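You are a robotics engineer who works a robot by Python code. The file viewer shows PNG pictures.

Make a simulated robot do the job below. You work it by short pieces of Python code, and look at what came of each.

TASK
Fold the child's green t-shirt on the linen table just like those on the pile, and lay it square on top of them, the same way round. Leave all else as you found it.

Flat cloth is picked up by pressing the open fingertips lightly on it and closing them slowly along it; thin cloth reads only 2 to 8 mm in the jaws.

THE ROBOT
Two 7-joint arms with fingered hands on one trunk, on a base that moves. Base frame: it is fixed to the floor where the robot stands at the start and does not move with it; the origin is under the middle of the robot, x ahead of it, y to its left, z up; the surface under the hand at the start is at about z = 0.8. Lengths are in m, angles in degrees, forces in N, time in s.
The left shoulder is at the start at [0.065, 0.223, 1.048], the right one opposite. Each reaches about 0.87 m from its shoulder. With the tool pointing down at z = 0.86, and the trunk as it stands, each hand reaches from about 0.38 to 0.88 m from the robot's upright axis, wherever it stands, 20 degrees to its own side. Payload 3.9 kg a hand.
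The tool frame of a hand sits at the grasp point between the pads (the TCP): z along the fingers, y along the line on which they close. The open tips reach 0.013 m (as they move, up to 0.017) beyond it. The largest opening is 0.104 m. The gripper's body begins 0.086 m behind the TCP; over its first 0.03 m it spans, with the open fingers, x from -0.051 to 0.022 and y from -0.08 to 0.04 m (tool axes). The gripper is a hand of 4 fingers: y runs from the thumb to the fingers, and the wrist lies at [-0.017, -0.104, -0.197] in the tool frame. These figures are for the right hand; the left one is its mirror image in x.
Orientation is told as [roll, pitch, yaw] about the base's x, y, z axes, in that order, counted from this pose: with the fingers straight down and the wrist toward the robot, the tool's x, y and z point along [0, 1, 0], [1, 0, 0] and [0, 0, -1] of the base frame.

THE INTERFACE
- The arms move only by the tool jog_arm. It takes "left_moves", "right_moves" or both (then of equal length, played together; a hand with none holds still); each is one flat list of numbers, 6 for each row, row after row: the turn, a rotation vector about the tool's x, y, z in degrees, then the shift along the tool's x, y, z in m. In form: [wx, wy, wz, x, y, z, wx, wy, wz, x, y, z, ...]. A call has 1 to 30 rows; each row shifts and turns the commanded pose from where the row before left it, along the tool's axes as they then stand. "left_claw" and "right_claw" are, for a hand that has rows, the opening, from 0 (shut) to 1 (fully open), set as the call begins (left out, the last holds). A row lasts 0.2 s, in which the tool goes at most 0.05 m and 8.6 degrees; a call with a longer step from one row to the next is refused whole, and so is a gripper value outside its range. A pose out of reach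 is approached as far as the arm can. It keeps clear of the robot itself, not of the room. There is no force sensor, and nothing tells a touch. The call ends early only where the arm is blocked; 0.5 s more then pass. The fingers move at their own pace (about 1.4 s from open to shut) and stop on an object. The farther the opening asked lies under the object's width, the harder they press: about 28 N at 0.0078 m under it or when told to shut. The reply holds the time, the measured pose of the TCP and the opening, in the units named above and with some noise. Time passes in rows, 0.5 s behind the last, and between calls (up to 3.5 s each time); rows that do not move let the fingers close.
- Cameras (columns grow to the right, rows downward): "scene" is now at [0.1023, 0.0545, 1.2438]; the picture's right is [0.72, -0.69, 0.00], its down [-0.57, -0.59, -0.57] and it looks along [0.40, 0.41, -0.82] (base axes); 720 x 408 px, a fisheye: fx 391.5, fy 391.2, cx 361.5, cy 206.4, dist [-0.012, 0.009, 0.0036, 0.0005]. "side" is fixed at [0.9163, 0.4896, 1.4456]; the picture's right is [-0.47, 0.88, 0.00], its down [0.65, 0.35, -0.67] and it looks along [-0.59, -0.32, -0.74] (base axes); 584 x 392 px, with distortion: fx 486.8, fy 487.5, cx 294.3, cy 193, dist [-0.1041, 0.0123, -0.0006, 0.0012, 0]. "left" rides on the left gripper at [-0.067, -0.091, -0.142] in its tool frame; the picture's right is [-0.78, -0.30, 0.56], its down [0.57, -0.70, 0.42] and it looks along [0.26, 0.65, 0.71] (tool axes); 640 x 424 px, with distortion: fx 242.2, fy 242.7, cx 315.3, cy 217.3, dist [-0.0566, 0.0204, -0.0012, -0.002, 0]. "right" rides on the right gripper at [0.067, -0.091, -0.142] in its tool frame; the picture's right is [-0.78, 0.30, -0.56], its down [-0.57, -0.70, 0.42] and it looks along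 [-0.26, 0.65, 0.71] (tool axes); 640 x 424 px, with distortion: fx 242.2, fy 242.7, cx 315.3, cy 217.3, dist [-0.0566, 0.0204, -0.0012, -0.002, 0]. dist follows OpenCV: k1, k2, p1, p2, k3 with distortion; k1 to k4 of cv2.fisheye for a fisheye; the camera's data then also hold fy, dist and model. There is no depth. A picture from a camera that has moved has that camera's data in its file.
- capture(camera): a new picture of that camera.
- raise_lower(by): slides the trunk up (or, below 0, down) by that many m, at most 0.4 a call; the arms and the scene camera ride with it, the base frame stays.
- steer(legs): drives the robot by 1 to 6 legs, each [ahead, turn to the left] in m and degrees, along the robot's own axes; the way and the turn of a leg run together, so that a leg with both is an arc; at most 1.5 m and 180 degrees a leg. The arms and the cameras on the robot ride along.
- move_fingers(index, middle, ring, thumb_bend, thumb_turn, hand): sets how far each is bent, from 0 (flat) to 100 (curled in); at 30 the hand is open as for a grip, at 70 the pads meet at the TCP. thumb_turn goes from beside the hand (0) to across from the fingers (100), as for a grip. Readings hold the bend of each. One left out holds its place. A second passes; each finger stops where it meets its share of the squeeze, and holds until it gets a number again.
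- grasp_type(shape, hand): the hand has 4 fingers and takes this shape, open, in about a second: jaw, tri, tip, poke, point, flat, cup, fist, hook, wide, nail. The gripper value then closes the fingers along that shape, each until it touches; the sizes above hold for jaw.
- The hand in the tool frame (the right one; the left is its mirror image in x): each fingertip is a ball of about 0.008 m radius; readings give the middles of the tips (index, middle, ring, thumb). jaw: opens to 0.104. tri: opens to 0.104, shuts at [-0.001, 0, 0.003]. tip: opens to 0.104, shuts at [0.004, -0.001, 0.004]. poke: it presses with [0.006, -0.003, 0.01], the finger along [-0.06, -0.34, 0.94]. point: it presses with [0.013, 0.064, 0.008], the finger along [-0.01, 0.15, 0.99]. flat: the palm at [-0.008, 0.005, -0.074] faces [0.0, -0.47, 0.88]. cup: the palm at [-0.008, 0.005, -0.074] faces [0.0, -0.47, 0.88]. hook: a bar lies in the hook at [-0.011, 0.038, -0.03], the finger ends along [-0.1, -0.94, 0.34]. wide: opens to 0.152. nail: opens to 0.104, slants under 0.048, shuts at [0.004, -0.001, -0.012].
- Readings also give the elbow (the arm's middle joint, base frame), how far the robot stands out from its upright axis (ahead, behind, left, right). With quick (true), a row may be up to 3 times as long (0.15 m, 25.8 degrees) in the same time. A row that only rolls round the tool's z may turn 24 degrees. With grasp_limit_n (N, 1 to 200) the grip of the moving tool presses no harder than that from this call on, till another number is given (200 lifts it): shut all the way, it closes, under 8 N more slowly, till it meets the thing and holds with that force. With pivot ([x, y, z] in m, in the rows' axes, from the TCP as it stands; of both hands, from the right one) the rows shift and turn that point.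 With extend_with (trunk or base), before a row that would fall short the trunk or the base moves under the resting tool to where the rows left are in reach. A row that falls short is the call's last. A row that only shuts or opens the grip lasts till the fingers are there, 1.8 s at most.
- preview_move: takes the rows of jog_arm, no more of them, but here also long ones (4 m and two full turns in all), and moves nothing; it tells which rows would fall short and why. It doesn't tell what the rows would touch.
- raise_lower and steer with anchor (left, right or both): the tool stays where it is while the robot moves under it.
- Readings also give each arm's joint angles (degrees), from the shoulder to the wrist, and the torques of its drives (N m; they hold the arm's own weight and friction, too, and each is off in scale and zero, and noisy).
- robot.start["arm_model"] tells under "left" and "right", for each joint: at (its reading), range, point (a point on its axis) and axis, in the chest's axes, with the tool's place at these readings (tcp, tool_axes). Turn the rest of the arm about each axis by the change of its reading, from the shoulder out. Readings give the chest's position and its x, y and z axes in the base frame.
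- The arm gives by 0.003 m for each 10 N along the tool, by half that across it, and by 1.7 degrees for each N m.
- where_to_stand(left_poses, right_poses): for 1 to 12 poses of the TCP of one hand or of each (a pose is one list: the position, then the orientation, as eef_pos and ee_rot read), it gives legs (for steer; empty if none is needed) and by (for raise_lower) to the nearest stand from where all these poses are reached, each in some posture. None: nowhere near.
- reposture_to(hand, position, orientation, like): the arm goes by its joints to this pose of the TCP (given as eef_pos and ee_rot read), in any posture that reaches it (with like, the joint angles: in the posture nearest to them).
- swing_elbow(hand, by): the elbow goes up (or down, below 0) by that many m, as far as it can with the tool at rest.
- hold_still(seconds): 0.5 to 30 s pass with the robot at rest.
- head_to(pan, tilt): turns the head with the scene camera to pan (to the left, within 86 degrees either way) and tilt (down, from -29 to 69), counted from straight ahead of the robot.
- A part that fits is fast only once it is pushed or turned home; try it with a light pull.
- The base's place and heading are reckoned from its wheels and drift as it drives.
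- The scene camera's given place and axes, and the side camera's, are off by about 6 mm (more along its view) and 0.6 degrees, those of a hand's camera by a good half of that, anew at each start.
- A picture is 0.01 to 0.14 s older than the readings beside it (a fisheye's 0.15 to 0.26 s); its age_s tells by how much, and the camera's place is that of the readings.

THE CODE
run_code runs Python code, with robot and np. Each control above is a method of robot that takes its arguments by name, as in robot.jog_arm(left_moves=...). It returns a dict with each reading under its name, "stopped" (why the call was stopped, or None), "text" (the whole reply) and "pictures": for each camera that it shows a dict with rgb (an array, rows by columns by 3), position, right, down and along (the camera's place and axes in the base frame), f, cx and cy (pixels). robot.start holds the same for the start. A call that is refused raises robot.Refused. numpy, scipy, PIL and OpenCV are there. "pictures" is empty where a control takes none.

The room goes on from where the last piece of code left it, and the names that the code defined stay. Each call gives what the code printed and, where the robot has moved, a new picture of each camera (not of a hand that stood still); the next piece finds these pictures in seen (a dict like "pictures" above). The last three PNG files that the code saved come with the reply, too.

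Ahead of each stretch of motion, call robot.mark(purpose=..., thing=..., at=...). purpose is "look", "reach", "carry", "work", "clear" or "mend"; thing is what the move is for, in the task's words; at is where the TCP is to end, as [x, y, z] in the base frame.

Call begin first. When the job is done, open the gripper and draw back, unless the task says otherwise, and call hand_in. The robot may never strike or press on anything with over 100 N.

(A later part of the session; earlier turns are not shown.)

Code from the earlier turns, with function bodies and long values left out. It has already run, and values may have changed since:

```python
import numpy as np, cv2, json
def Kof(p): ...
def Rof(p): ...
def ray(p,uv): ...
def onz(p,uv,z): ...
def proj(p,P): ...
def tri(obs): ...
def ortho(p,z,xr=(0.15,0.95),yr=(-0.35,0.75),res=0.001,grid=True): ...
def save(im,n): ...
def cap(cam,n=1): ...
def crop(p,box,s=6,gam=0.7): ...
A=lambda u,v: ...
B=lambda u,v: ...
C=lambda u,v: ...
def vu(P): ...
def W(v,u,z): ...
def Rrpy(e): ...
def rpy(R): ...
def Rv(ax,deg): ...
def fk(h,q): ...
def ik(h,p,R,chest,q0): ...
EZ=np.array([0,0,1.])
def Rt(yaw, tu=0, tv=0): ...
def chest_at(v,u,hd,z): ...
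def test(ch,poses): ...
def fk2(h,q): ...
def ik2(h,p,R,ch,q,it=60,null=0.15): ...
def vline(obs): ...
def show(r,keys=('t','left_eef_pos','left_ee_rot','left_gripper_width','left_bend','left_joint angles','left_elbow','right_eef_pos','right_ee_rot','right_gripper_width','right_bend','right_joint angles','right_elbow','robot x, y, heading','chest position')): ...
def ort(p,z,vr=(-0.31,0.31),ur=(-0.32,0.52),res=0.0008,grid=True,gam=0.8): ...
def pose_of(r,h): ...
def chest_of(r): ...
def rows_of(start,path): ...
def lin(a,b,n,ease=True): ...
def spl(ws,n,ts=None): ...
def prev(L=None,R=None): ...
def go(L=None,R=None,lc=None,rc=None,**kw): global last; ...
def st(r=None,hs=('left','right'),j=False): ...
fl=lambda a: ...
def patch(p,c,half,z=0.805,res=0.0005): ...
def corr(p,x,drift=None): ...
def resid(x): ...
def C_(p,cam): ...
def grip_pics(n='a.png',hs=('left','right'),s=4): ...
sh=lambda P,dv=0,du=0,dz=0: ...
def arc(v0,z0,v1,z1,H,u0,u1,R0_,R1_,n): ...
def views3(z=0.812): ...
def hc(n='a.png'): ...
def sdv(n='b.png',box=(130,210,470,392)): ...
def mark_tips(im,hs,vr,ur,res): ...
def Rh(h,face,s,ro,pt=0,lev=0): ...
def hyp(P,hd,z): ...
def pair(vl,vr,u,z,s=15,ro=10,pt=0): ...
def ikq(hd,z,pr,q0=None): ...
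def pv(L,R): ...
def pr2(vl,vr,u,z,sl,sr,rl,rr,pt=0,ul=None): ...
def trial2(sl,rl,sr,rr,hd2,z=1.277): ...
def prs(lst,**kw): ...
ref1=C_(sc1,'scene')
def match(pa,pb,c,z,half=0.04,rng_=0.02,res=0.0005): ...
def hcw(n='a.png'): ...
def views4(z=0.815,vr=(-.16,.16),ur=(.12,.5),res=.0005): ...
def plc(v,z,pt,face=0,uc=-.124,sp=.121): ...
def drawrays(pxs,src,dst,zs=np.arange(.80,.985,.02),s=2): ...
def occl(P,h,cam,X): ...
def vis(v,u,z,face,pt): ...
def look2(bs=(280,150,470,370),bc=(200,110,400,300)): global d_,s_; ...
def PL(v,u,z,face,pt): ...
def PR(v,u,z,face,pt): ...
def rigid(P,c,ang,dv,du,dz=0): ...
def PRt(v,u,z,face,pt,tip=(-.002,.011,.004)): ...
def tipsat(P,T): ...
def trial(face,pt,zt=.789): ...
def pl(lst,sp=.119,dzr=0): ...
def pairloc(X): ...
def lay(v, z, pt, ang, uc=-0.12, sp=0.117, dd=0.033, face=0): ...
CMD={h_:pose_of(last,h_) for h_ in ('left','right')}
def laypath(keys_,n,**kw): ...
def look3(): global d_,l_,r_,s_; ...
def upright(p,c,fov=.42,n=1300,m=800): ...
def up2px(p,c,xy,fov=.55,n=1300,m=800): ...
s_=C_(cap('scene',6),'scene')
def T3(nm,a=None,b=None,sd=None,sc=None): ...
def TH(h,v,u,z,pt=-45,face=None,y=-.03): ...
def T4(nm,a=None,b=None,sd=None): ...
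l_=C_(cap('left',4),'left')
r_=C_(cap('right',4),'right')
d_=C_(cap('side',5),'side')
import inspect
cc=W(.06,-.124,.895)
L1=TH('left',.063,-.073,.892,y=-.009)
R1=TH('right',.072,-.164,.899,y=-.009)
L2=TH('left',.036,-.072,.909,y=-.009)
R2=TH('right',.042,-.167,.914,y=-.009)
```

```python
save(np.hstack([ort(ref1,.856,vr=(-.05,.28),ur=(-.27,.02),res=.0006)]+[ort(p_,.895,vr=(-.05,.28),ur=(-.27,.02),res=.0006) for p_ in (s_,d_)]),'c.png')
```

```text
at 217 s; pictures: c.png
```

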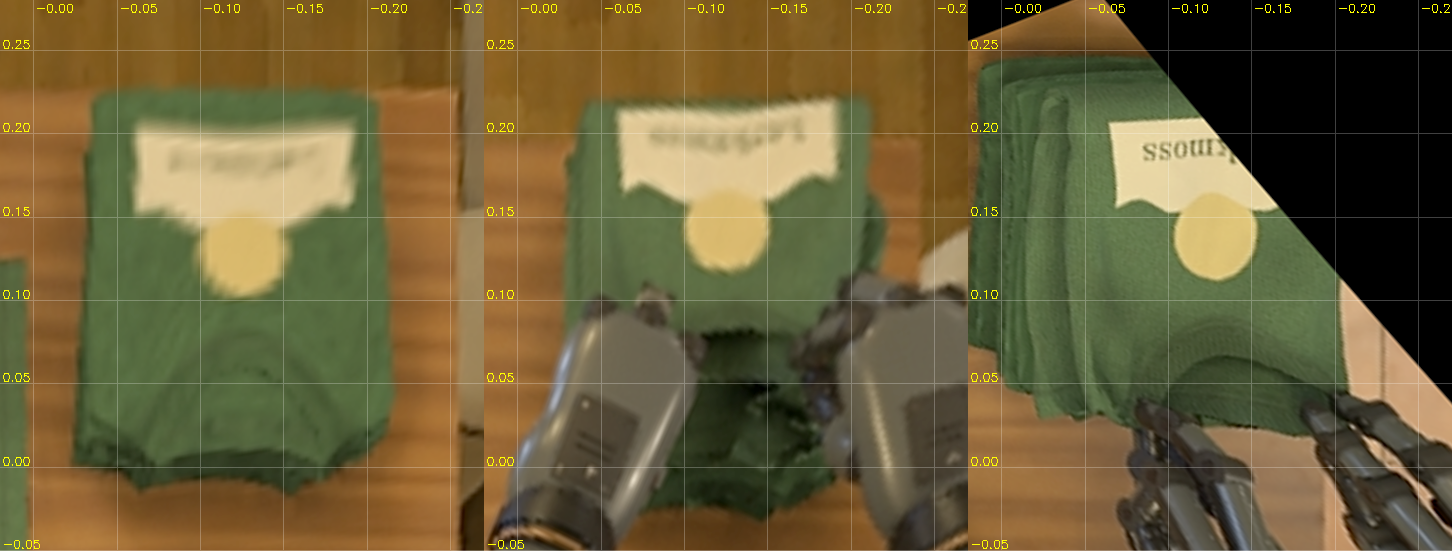

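```python
L3=TH('left',.017,-.072,.894,y=-.009);R3=TH('right',.020,-.168,.899,y=-.009)
go(L=spl([CMD['left'],sh(L2,-.013,0,-.004),L3],5),R=spl([CMD['right'],sh(R2,-.015,0,-.004),R3],5))
st();look3()
save(np.vstack([upright(l_,cc,.6,1100,600),upright(r_,cc,.6,1100,600)]),'a.png')
save(np.hstack([ort(ref1,.856,vr=(-.05,.28),ur=(-.27,.02),res=.0006)]+[ort(p_,.895,vr=(-.05,.28),ur=(-.27,.02),res=.0006) for p_ in (s_,d_)]),'c.png')
```

```text
left vuz [ 0.0195 -0.0745  0.9043] err mm [-1.4 -0.3  2. ] rot err [-0.3 -0.   0.1] w 0.0002 bend [71.0, 71.0, 100.0, 70.0, 100.0]
    tips [[0.0183, -0.0812, 0.9011], [0.0288, -0.0657, 0.9051], [-0.0174, -0.0346, 0.9505], [0.0169, -0.0728, 0.8971]]
right vuz [ 0.0255 -0.1676  0.9054] err mm [ 1.5 -0.6 -2.1] rot err [-0.2  0.2 -0.2] w 0.0 bend [71.0, 71.0, 100.0, 70.0, 100.0]
    tips [[0.0255, -0.1601, 0.9035], [0.0325, -0.1767, 0.9044], [-0.013, -0.2086, 0.9487], [0.0217, -0.1701, 0.8964]]
at 218 s; pictures: scene, right, left, side, b.png, a.png, c.png
```

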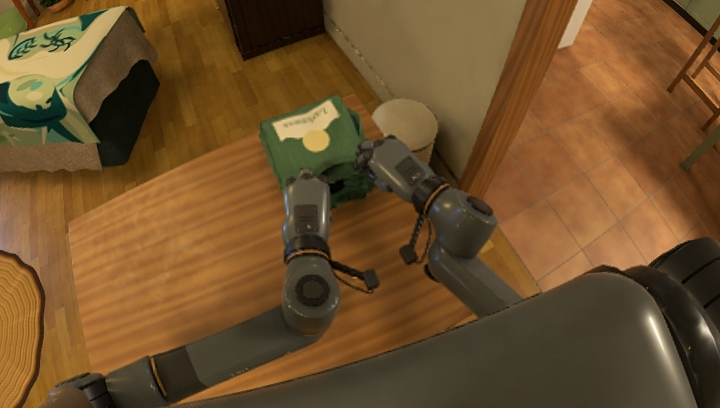

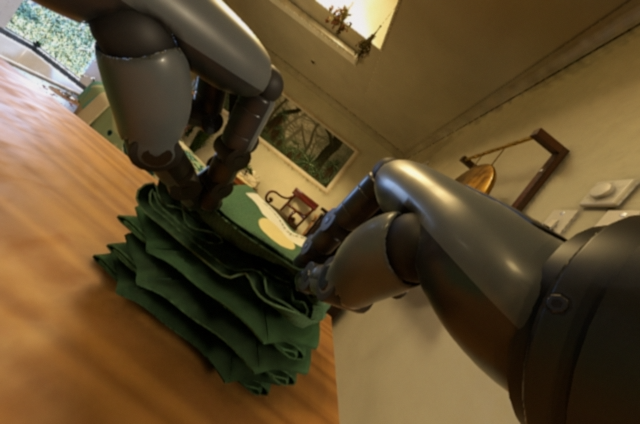

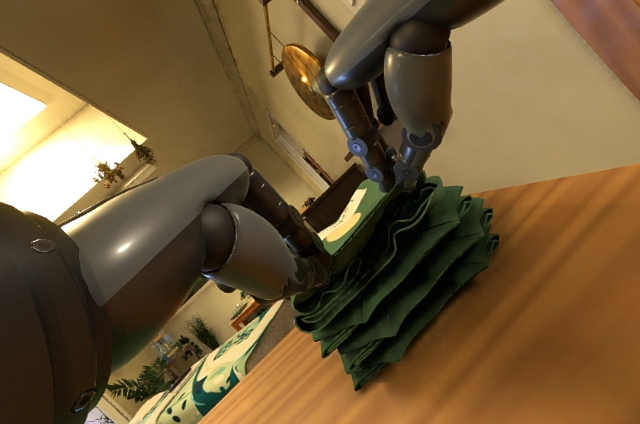

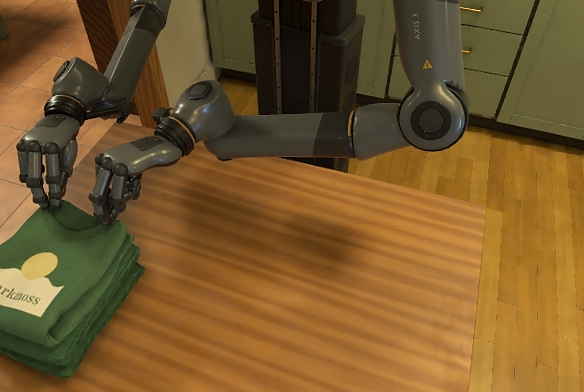

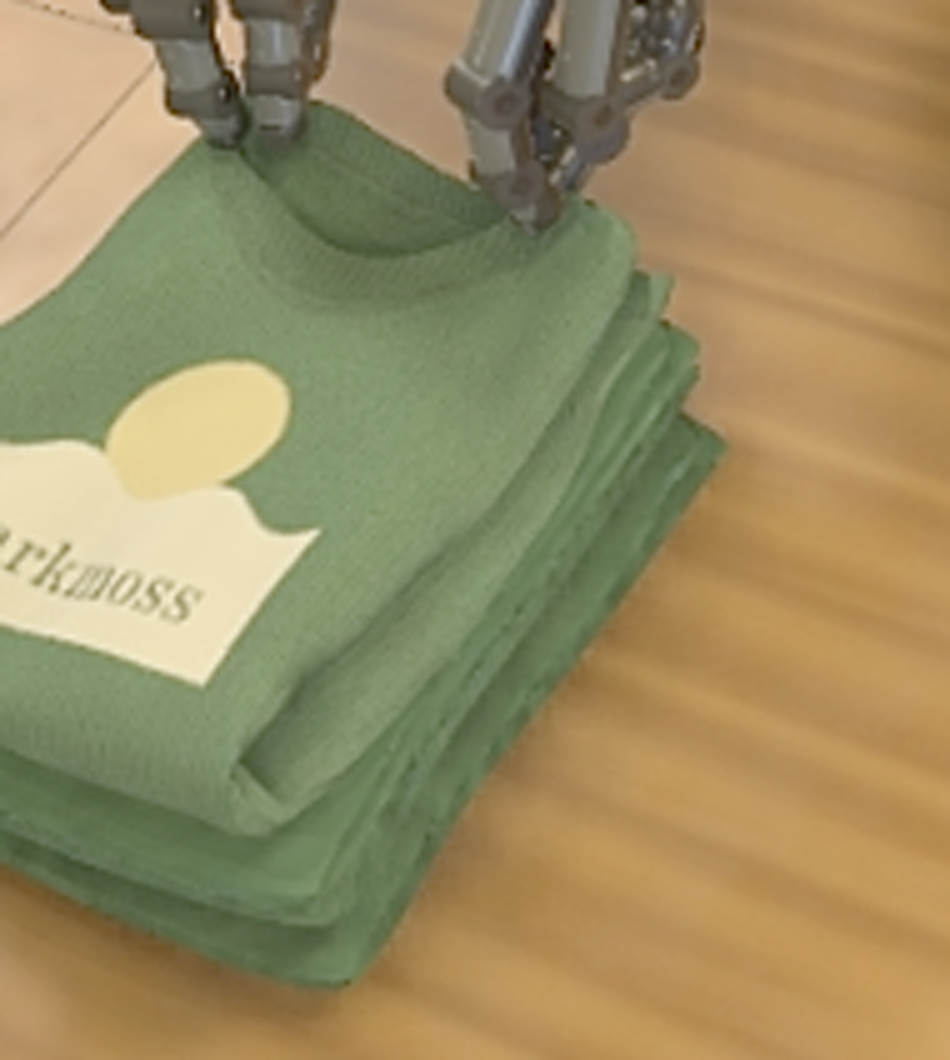

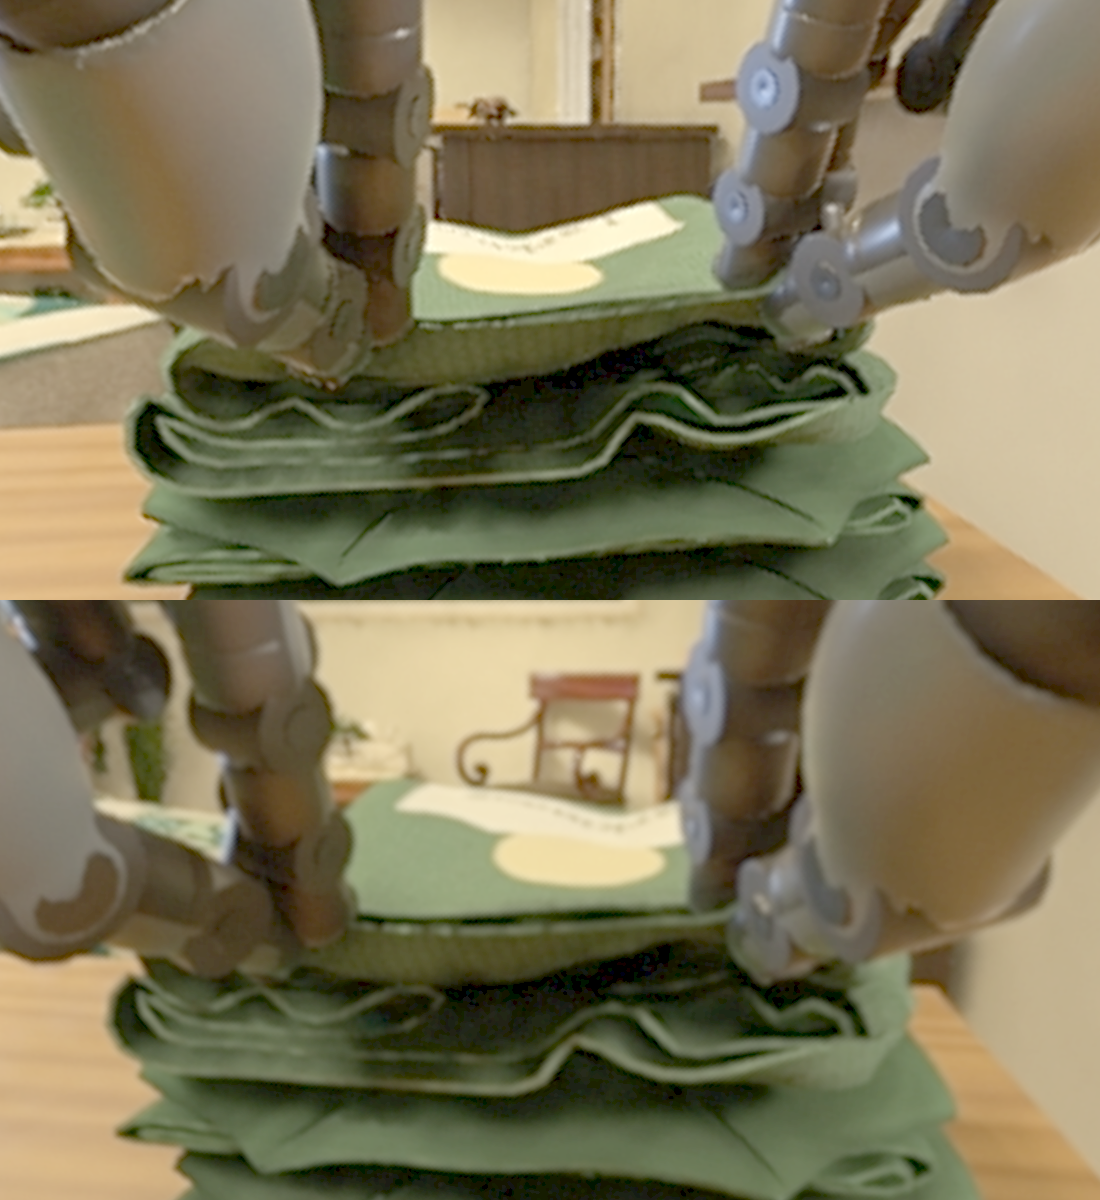

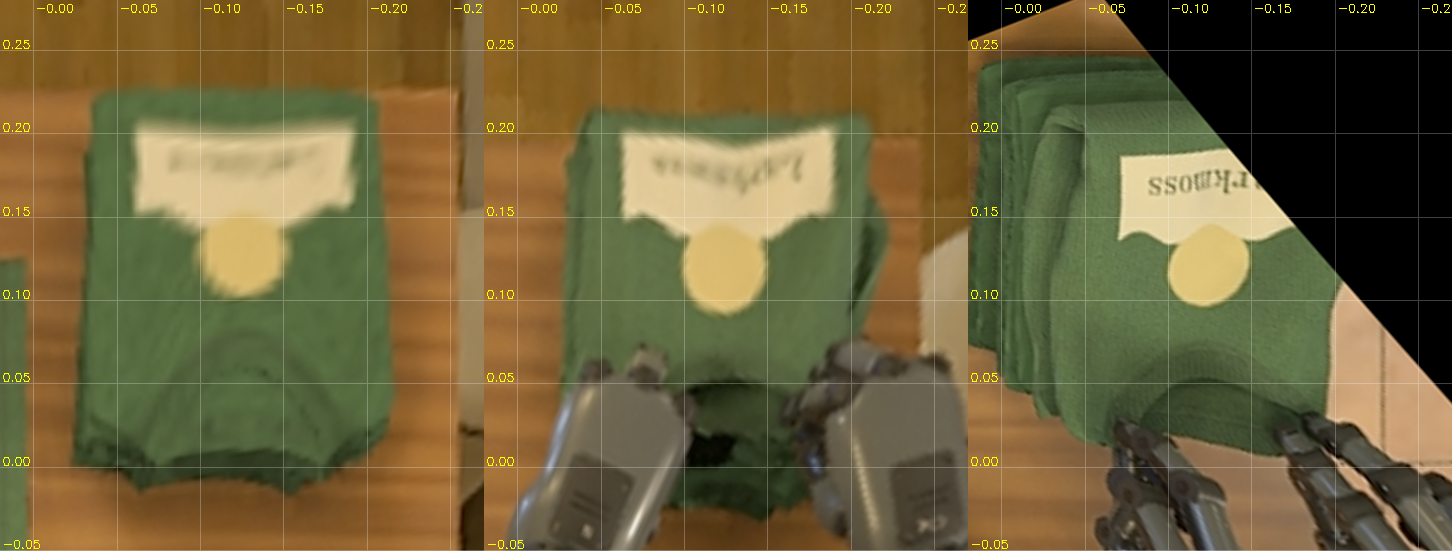

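```python
L4=sh(L3,-.05,.002,0.002);R4=sh(R3,-.053,-.002,0.002)
robot.mark(purpose='clear',thing="child's green t-shirt",at=fl(L4[0]))
last=robot.move_fingers(index=54,middle=54,thumb_bend=68,hand='left')
last=robot.move_fingers(index=54,middle=54,thumb_bend=68,hand='right')
go(L=lin(CMD['left'],L4,5),R=lin(CMD['right'],R4,5))
st();look3()
save(np.vstack([upright(l_,cc,.6,1100,600),upright(r_,cc,.6,1100,600)]),'a.png')
save(np.hstack([ort(ref1,.856,vr=(-.05,.28),ur=(-.27,.02),res=.0006)]+[ort(p_,.89,vr=(-.05,.28),ur=(-.27,.02),res=.0006) for p_ in (s_,d_)]),'c.png')
```

```text
left vuz [-0.0302 -0.0724  0.9045] err mm [-1.1 -0.2  0.2] rot err [-0.3 -0.   0.1] w 0.0258 bend [54.0, 54.0, 100.0, 68.0, 100.0]
    tips [[-0.0114, -0.0914, 0.9205], [-0.0045, -0.0715, 0.9229], [-0.0671, -0.0325, 0.9507], [-0.0352, -0.0666, 0.8953]]
right vuz [-0.0281 -0.1693  0.9115] err mm [ 0.8 -0.4  2. ] rot err [-0.4  0.2 -0.2] w 0.0261 bend [54.0, 54.0, 100.0, 69.0, 100.0]
    tips [[-0.0087, -0.1542, 0.9292], [-0.0024, -0.1734, 0.9297], [-0.0667, -0.2103, 0.9546], [-0.0322, -0.1735, 0.9011]]
at 222 s; pictures: scene, right, left, side, b.png, a.png, c.png
```

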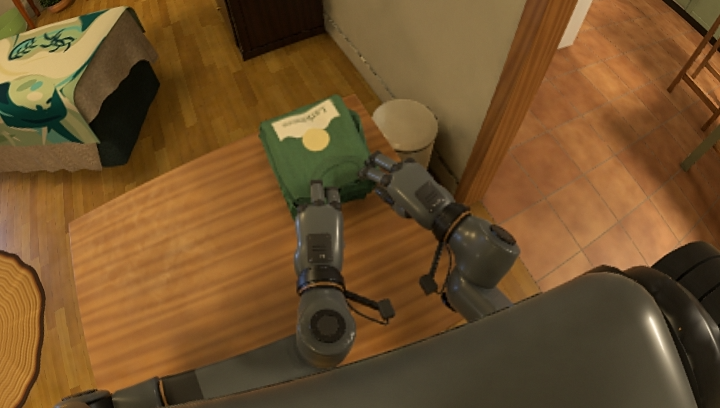

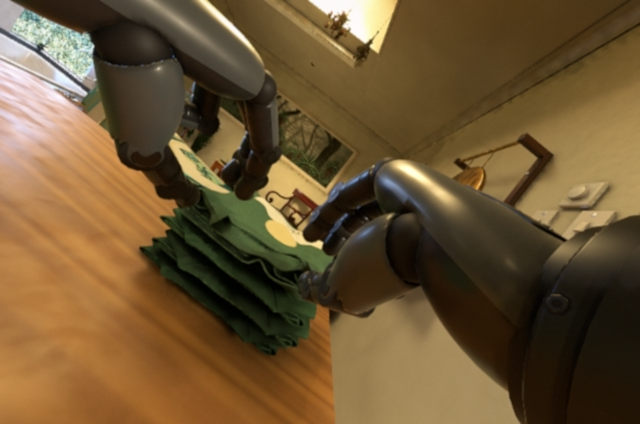

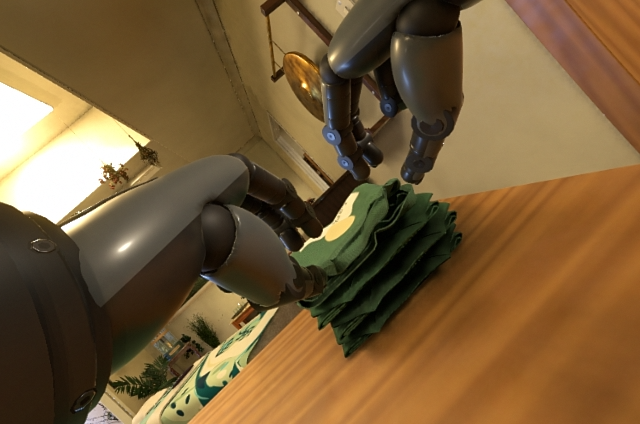

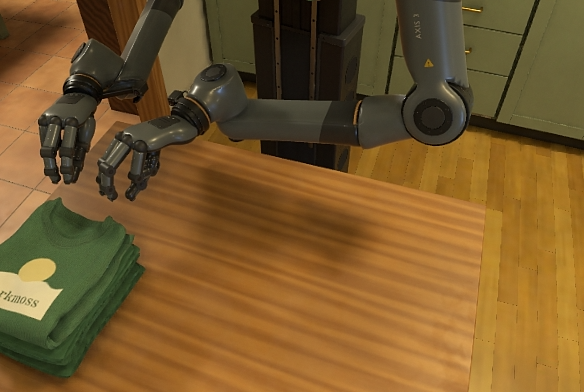

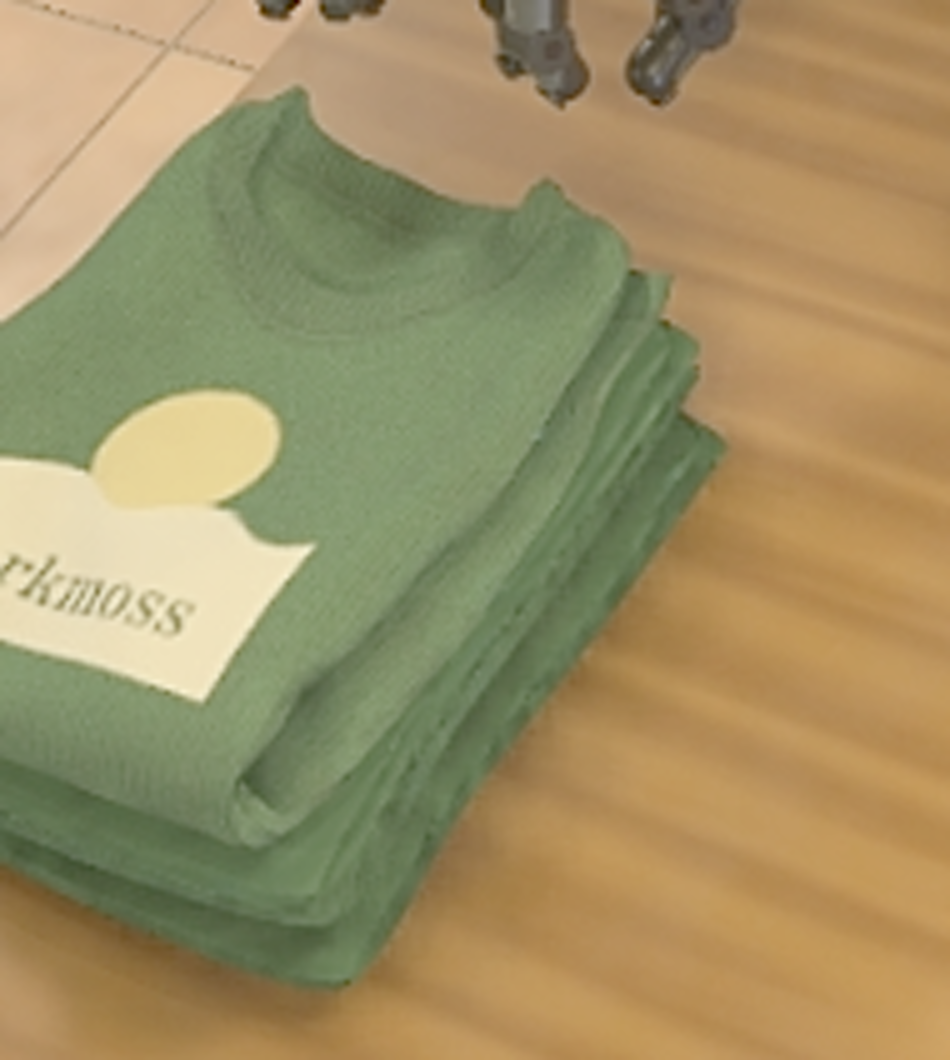

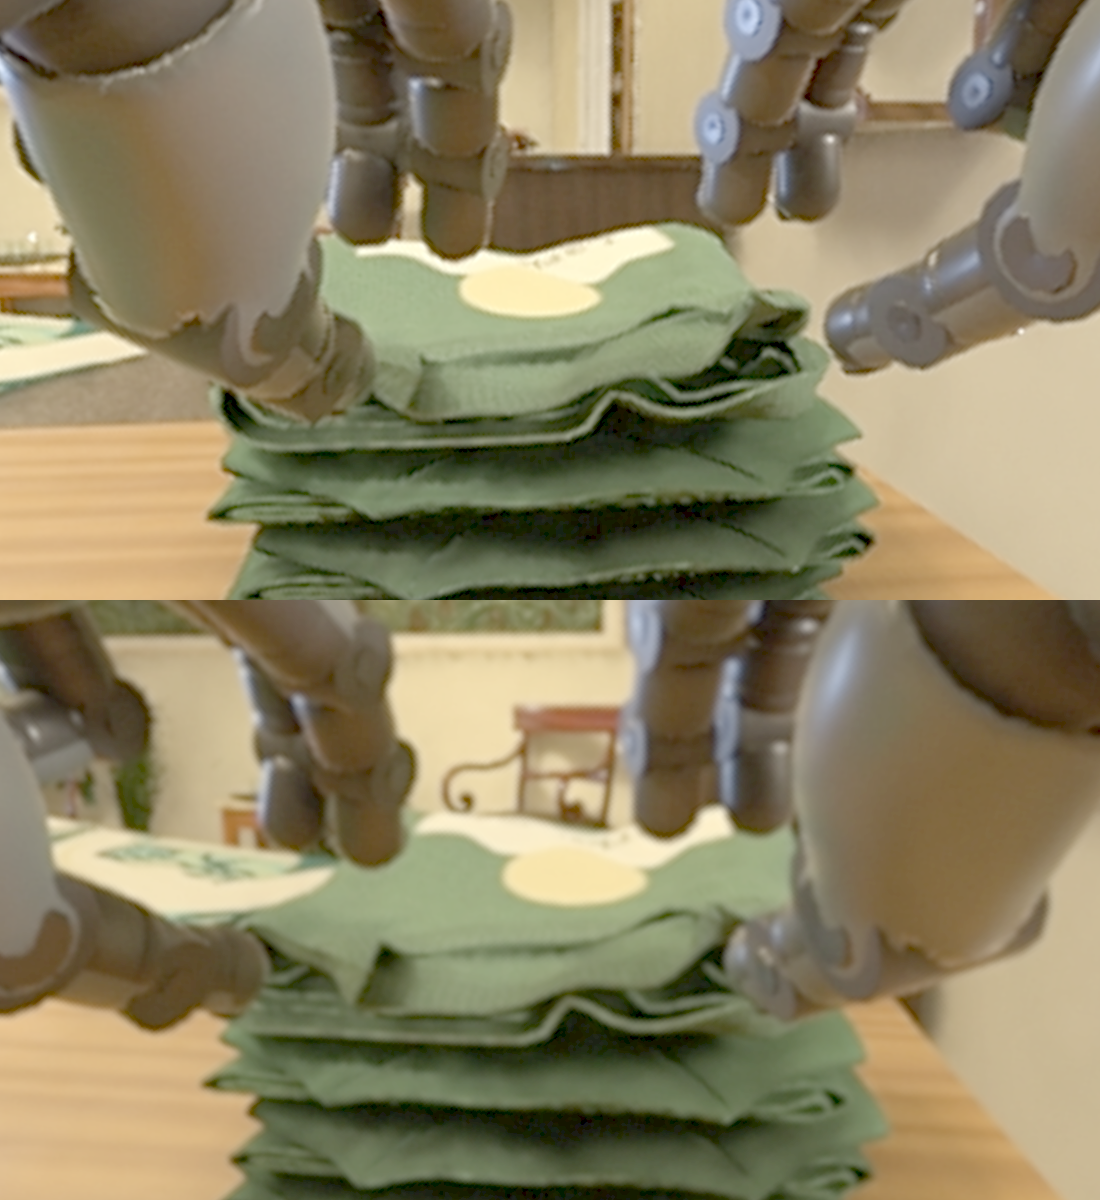

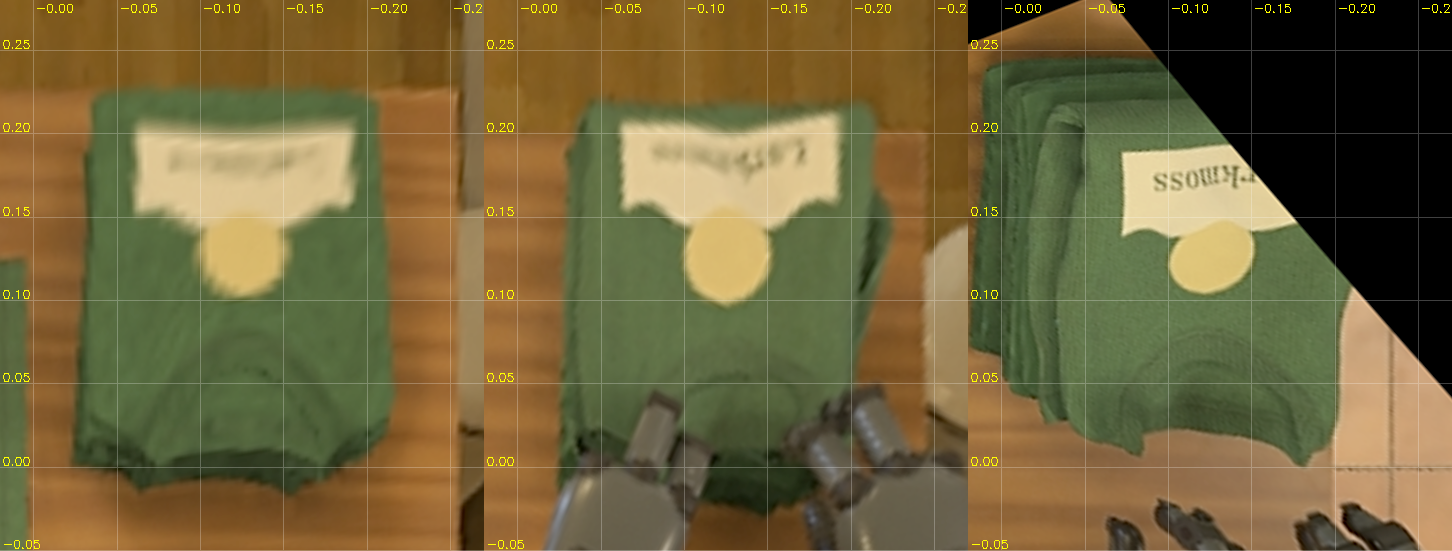

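```python
st(j=True)
L5=sh(L4,-.06,.05,.09);R5=sh(R4,-.05,0,.09)
Lw=spl([CMD['left'],sh(L4,-.03,.015,.035),L5],8);Rw=spl([CMD['right'],sh(R4,-.028,0,.035),R5],8)
print(pv(Lw,Rw))
s_=C_(cap('scene',8),'scene')
save(crop(s_,(250,80,390,210),8,.55),'a.png')
save(upright(r_,W(.1,-.124,.88),.45,1300,900),'b.png')
save(upright(l_,W(.1,-.124,.88),.45,1300,900),'c.png')
```

```text
left vuz [-0.0302 -0.0724  0.9045] err mm [-1.1 -0.2  0.2] rot err [-0.3 -0.   0.1] w 0.0258 bend [54.0, 54.0, 100.0, 68.0, 100.0]
    tips [[-0.0114, -0.0914, 0.9205], [-0.0045, -0.0715, 0.9229], [-0.0671, -0.0325, 0.9507], [-0.0352, -0.0666, 0.8953]]
    q [12.9, 29.1, -81.4, 104.1, -67.7, -70.8, 94.3] tq [6.32, -1.29, 2.99, 8.46, -1.27, -0.05, -0.09] elbow [0.3324, 0.4098, 1.0221] chest z 1.2783
right vuz [-0.0281 -0.1693  0.9115] err mm [ 0.8 -0.4  2. ] rot err [-0.4  0.2 -0.2] w 0.0261 bend [54.0, 54.0, 100.0, 69.0, 100.0]
    tips [[-0.0087, -0.1542, 0.9292], [-0.0024, -0.1734, 0.9297], [-0.0667, -0.2103, 0.9546], [-0.0322, -0.1735, 0.9011]]
    q [-36.7, 20.4, -20.8, 116.2, -42.1, 10.1, 46.6] tq [2.12, 0.59, 1.14, 9.0, -0.37, 1.04, -0.03] elbow [0.1002, -0.227, 1.0475] chest z 1.2783
    ['every row is in reach']
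None
at 222 s; pictures: scene, side, a.png, b.png, c.png
```

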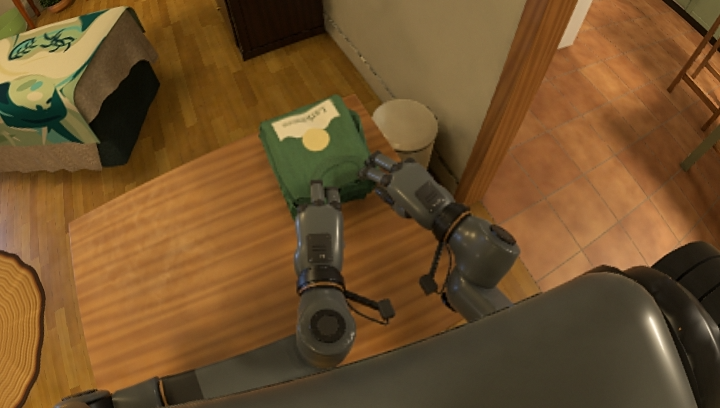

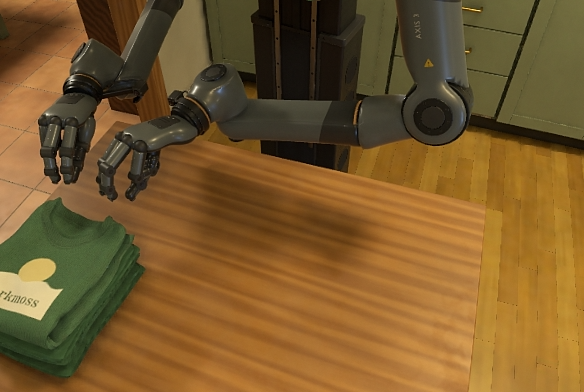

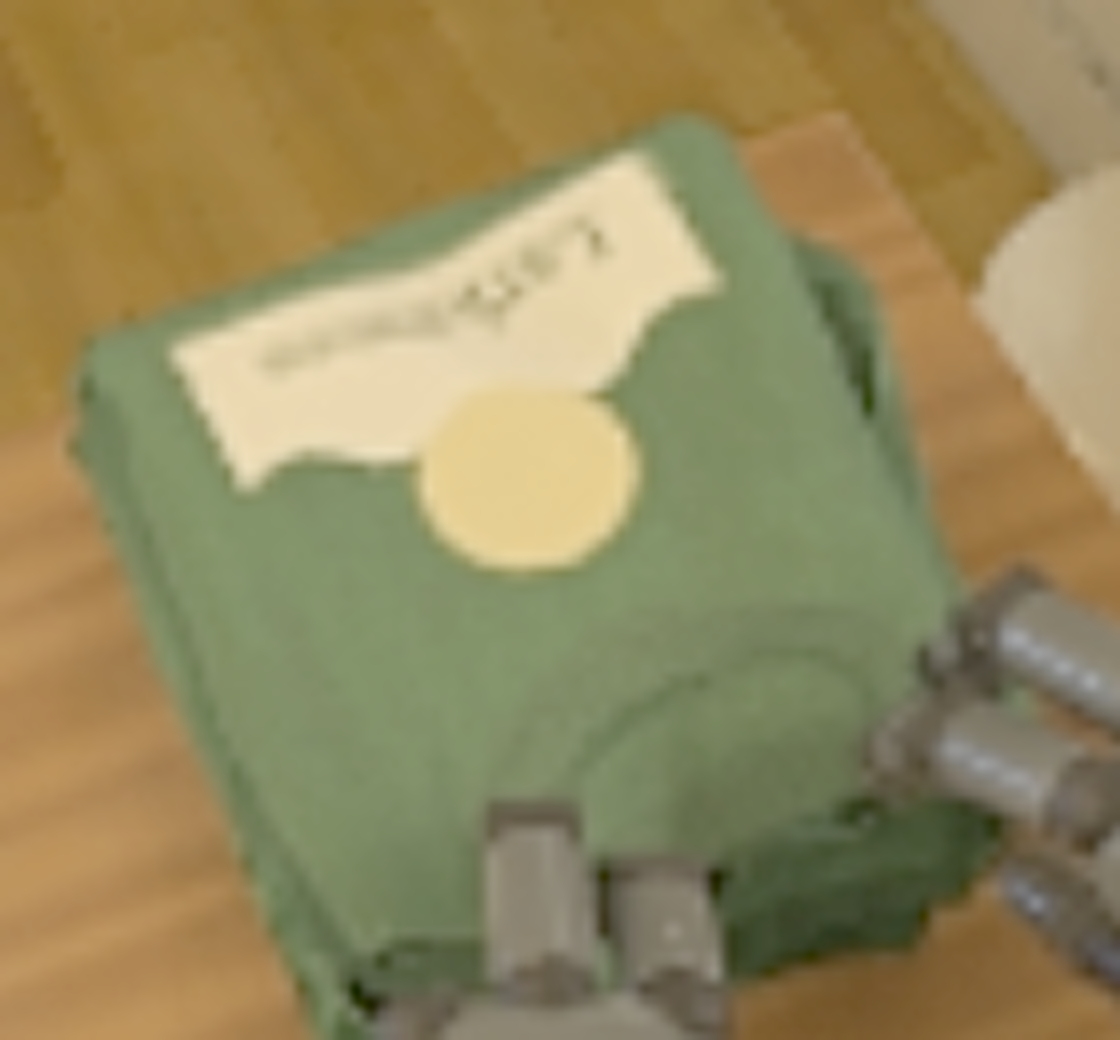

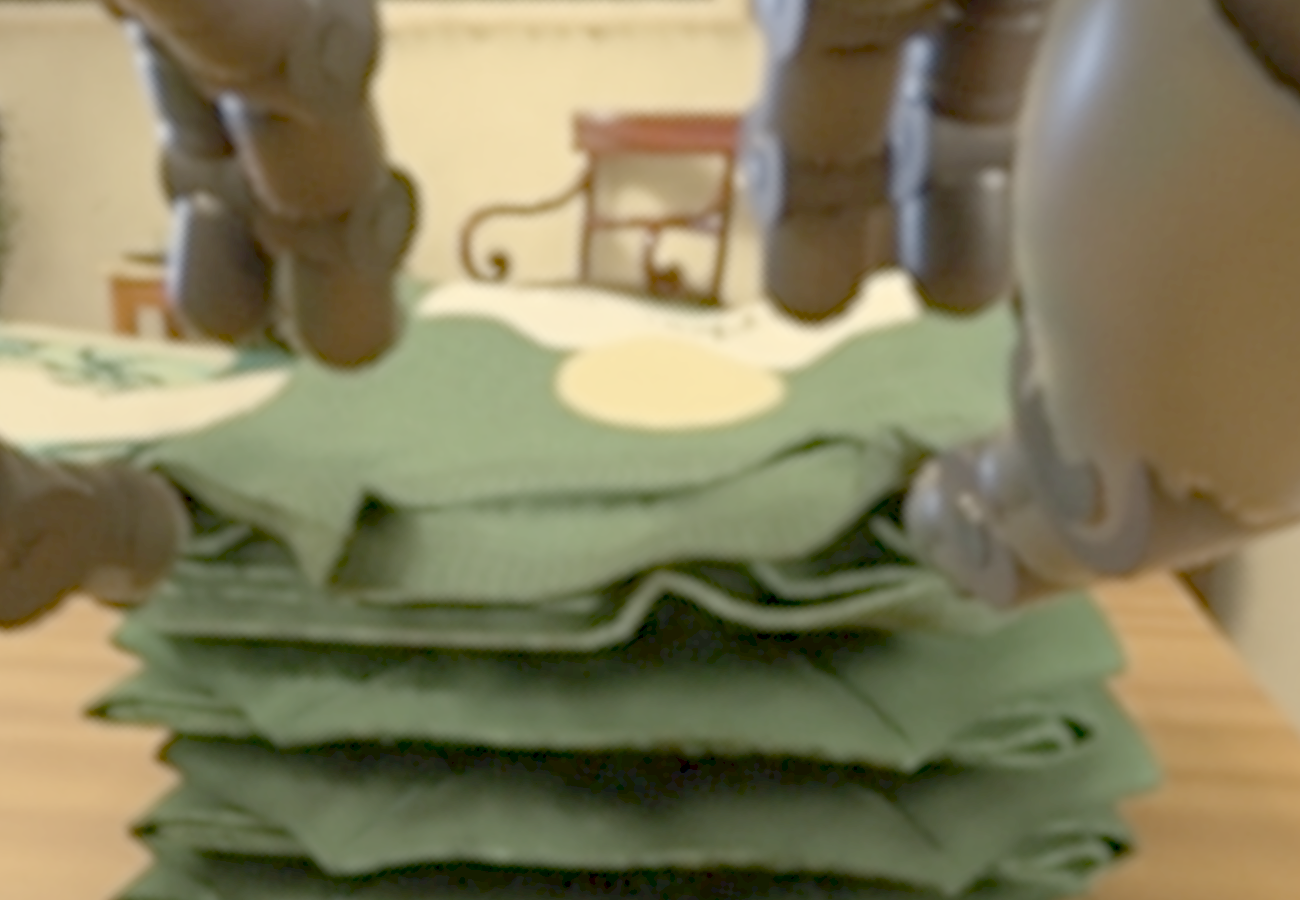

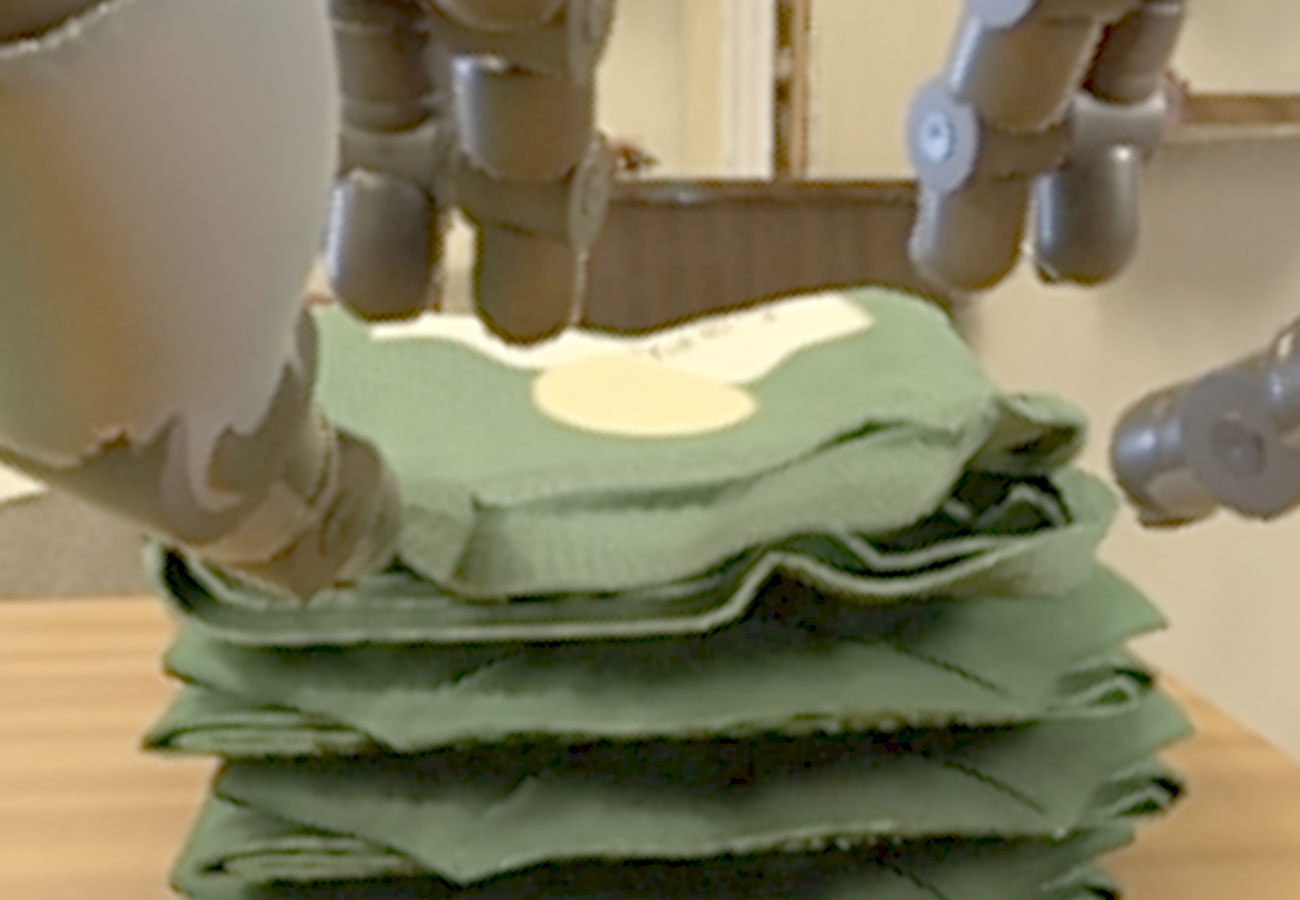

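```python
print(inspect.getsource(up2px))
c2=W(.1,-.124,.88)
def U(p,xy): 
    pos=p['position'];a=c2-pos;a/=np.linalg.norm(a);rt=np.cross(a,EZ);rt/=np.linalg.norm(rt);dn=np.cross(a,rt)
    X_=-.45+.9*xy[0]/1299;Y_=(-.45+.9*xy[1]/899)*900/1300
    return proj(p,(pos+a+X_*rt+Y_*dn)[None])[0]
S8=lambda xy:(250+(xy[0]+.5)/8-.5,80+(xy[1]+.5)/8-.5)
D5=lambda xy:((xy[0]+.5)/5-.5,180+(xy[1]+.5)/5-.5)
def T_(nm,o):
    X,e=tri(o);print(nm,vu(X).round(4),X[2].round(4),[np.asarray(k).tolist() for k in e])
T_('print left far',[(s_,S8((172,352))),(d_,D5((205,702)))])
T_('print left near',[(s_,S8((240,492))),(d_,D5((313,545))),(l_,U(l_,(372,335))),(r_,U(r_,(413,315)))])
T_('print right far',[(s_,S8((640,150))),(l_,U(l_,(833,293)))])
T_('print right near',[(s_,S8((722,282))),(l_,U(l_,(873,320)))])
T_('sun',[(s_,S8((528,478))),(d_,D5((186,452))),(l_,U(l_,(645,398))),(r_,U(r_,(670,385)))])
T_('neck L',[(d_,D5((548,180))),(r_,U(r_,(325,585)))])
T_('neck R',[(d_,D5((298,87))),(l_,U(l_,(1000,398))),(r_,U(r_,(897,428)))])
def onz(p,uv,z):
    d=ray(p,uv)[0];X=p['position']+d*(z-p['position'][2])/d[2];return vu(X).round(4)
for z in (.862,.87,.88): print('bulge',z,onz(s_,S8((868,275)),z),onz(s_,S8((900,390)),z),onz(s_,S8((940,540)),z))
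```

```text
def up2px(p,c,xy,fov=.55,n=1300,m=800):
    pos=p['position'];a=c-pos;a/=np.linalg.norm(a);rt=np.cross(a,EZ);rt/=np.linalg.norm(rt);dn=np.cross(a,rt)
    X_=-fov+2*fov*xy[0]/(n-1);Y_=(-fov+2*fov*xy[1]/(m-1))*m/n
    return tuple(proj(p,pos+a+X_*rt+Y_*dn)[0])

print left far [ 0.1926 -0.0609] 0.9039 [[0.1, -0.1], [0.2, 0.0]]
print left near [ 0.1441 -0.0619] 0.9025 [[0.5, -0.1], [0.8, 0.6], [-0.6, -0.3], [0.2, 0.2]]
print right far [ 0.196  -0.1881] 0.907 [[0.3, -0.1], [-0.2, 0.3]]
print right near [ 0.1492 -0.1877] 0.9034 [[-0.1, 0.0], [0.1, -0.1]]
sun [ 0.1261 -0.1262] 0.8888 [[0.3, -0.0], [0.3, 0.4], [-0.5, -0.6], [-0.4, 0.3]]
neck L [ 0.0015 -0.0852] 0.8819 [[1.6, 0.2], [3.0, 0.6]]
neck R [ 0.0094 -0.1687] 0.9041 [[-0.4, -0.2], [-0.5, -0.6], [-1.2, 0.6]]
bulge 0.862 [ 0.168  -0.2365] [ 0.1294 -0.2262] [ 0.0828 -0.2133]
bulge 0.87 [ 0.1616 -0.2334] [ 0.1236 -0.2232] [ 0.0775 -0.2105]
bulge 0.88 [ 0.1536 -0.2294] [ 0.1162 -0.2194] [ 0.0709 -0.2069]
at 222 s; pictures: none, as the robot has not moved
```

```python
for nm,px in (('frame foot L',(457,196)),('frame foot R',(478,207)),('wall foot',(400,100)),('wall foot2',(345,55))):
    print(nm,onz(s_,px,0.0))
print('table corner',onz(s_,(355,94),.8),'edge',onz(s_,(440,178),.8))
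print('cam r',vu(r_['position']),r_['position'][2],'cam l',vu(l_['position']),l_['position'][2])
L5=sh(L4,-.05,.08,.08);R5=sh(R4,-.03,-.12,.06)
Lw=spl([CMD['left'],sh(L4,-.028,.025,.035),L5],8);Rw=spl([CMD['right'],sh(R4,-.022,-.045,.03),R5],8)
pv(Lw,Rw)
wr=R5[0]+R5[1]@np.array([-.017,-.104,-.197]);print('wrist',vu(wr),wr[2])
```

```text
frame foot L [ 0.2357 -0.7523]
frame foot R [ 0.1457 -0.8076]
wall foot [ 0.8457 -0.8117]
wall foot2 [ 1.3043 -0.7152]
table corner [ 0.2784 -0.2832] edge [-0.0136 -0.3338]
cam r [-0.20413893 -0.15092521] 0.9510000720131772 cam l [-0.20839107 -0.08592644] 0.9355248732102716
    ['every row is in reach']
wrist [-0.25956186 -0.36003829] 1.0369741711609952
at 222 s; pictures: scene, side
```

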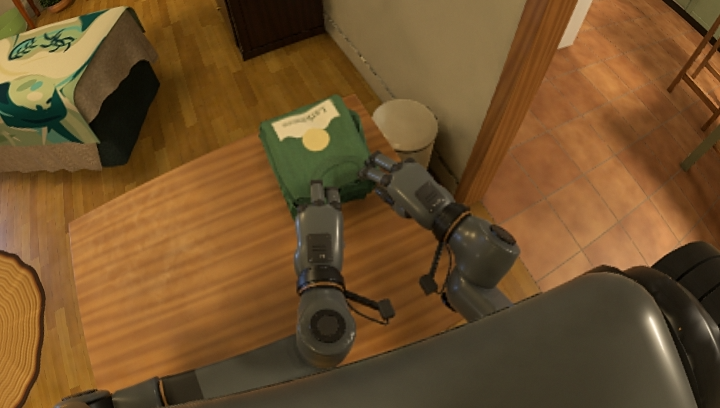

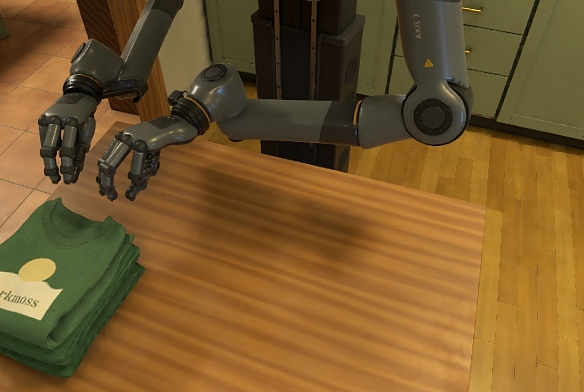

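```python
robot.mark(purpose='clear',thing="child's green t-shirt on the pile",at=fl(L5[0]))
go(L=Lw,R=Rw,lc=1,rc=1)
st(j=True);look3()
c2=W(.11,-.14,.875)
save(crop(s_,(250,80,390,220),8,.55),'a.png')
save(upright(r_,c2,.42,1300,900),'b.png')
save(upright(l_,c2,.42,1300,900),'c.png')
```

```text
left vuz [-0.0794  0.0088  0.9843] err mm [-0.5  1.1 -0. ] rot err [-0.3 -0.   0.1] w 0.0969 bend [31.0, 30.0, 95.0, 34.0, 98.0]
    tips [[-0.0432, -0.0219, 1.021], [-0.0337, -0.0015, 1.0235], [-0.1102, 0.0479, 1.0208], [-0.1177, 0.0276, 0.9425]]
    q [6.3, 47.2, -83.5, 130.1, -71.2, -75.4, 88.0] tq [3.45, 1.01, 2.11, 8.63, -1.5, -0.03, 0.04] elbow [0.2951, 0.487, 1.0622] chest z 1.278
right vuz [-0.0564 -0.2883  0.9701] err mm [2.3 0.9 0.6] rot err [-0.1  0.4 -0.2] w 0.1028 bend [32.0, 30.0, 95.0, 30.0, 97.0]
    tips [[-0.0196, -0.2651, 1.0061], [-0.0106, -0.2867, 1.0091], [-0.09, -0.3283, 1.0037], [-0.097, -0.2997, 0.9271]]
    q [-42.8, 37.2, -3.3, 122.0, -33.7, 17.2, 59.8] tq [0.6, 3.56, 4.16, 8.13, 0.04, 0.7, -0.06] elbow [0.0864, -0.307, 1.1019] chest z 1.278
at 232 s; pictures: scene, right, left, side, a.png, b.png, c.png
```

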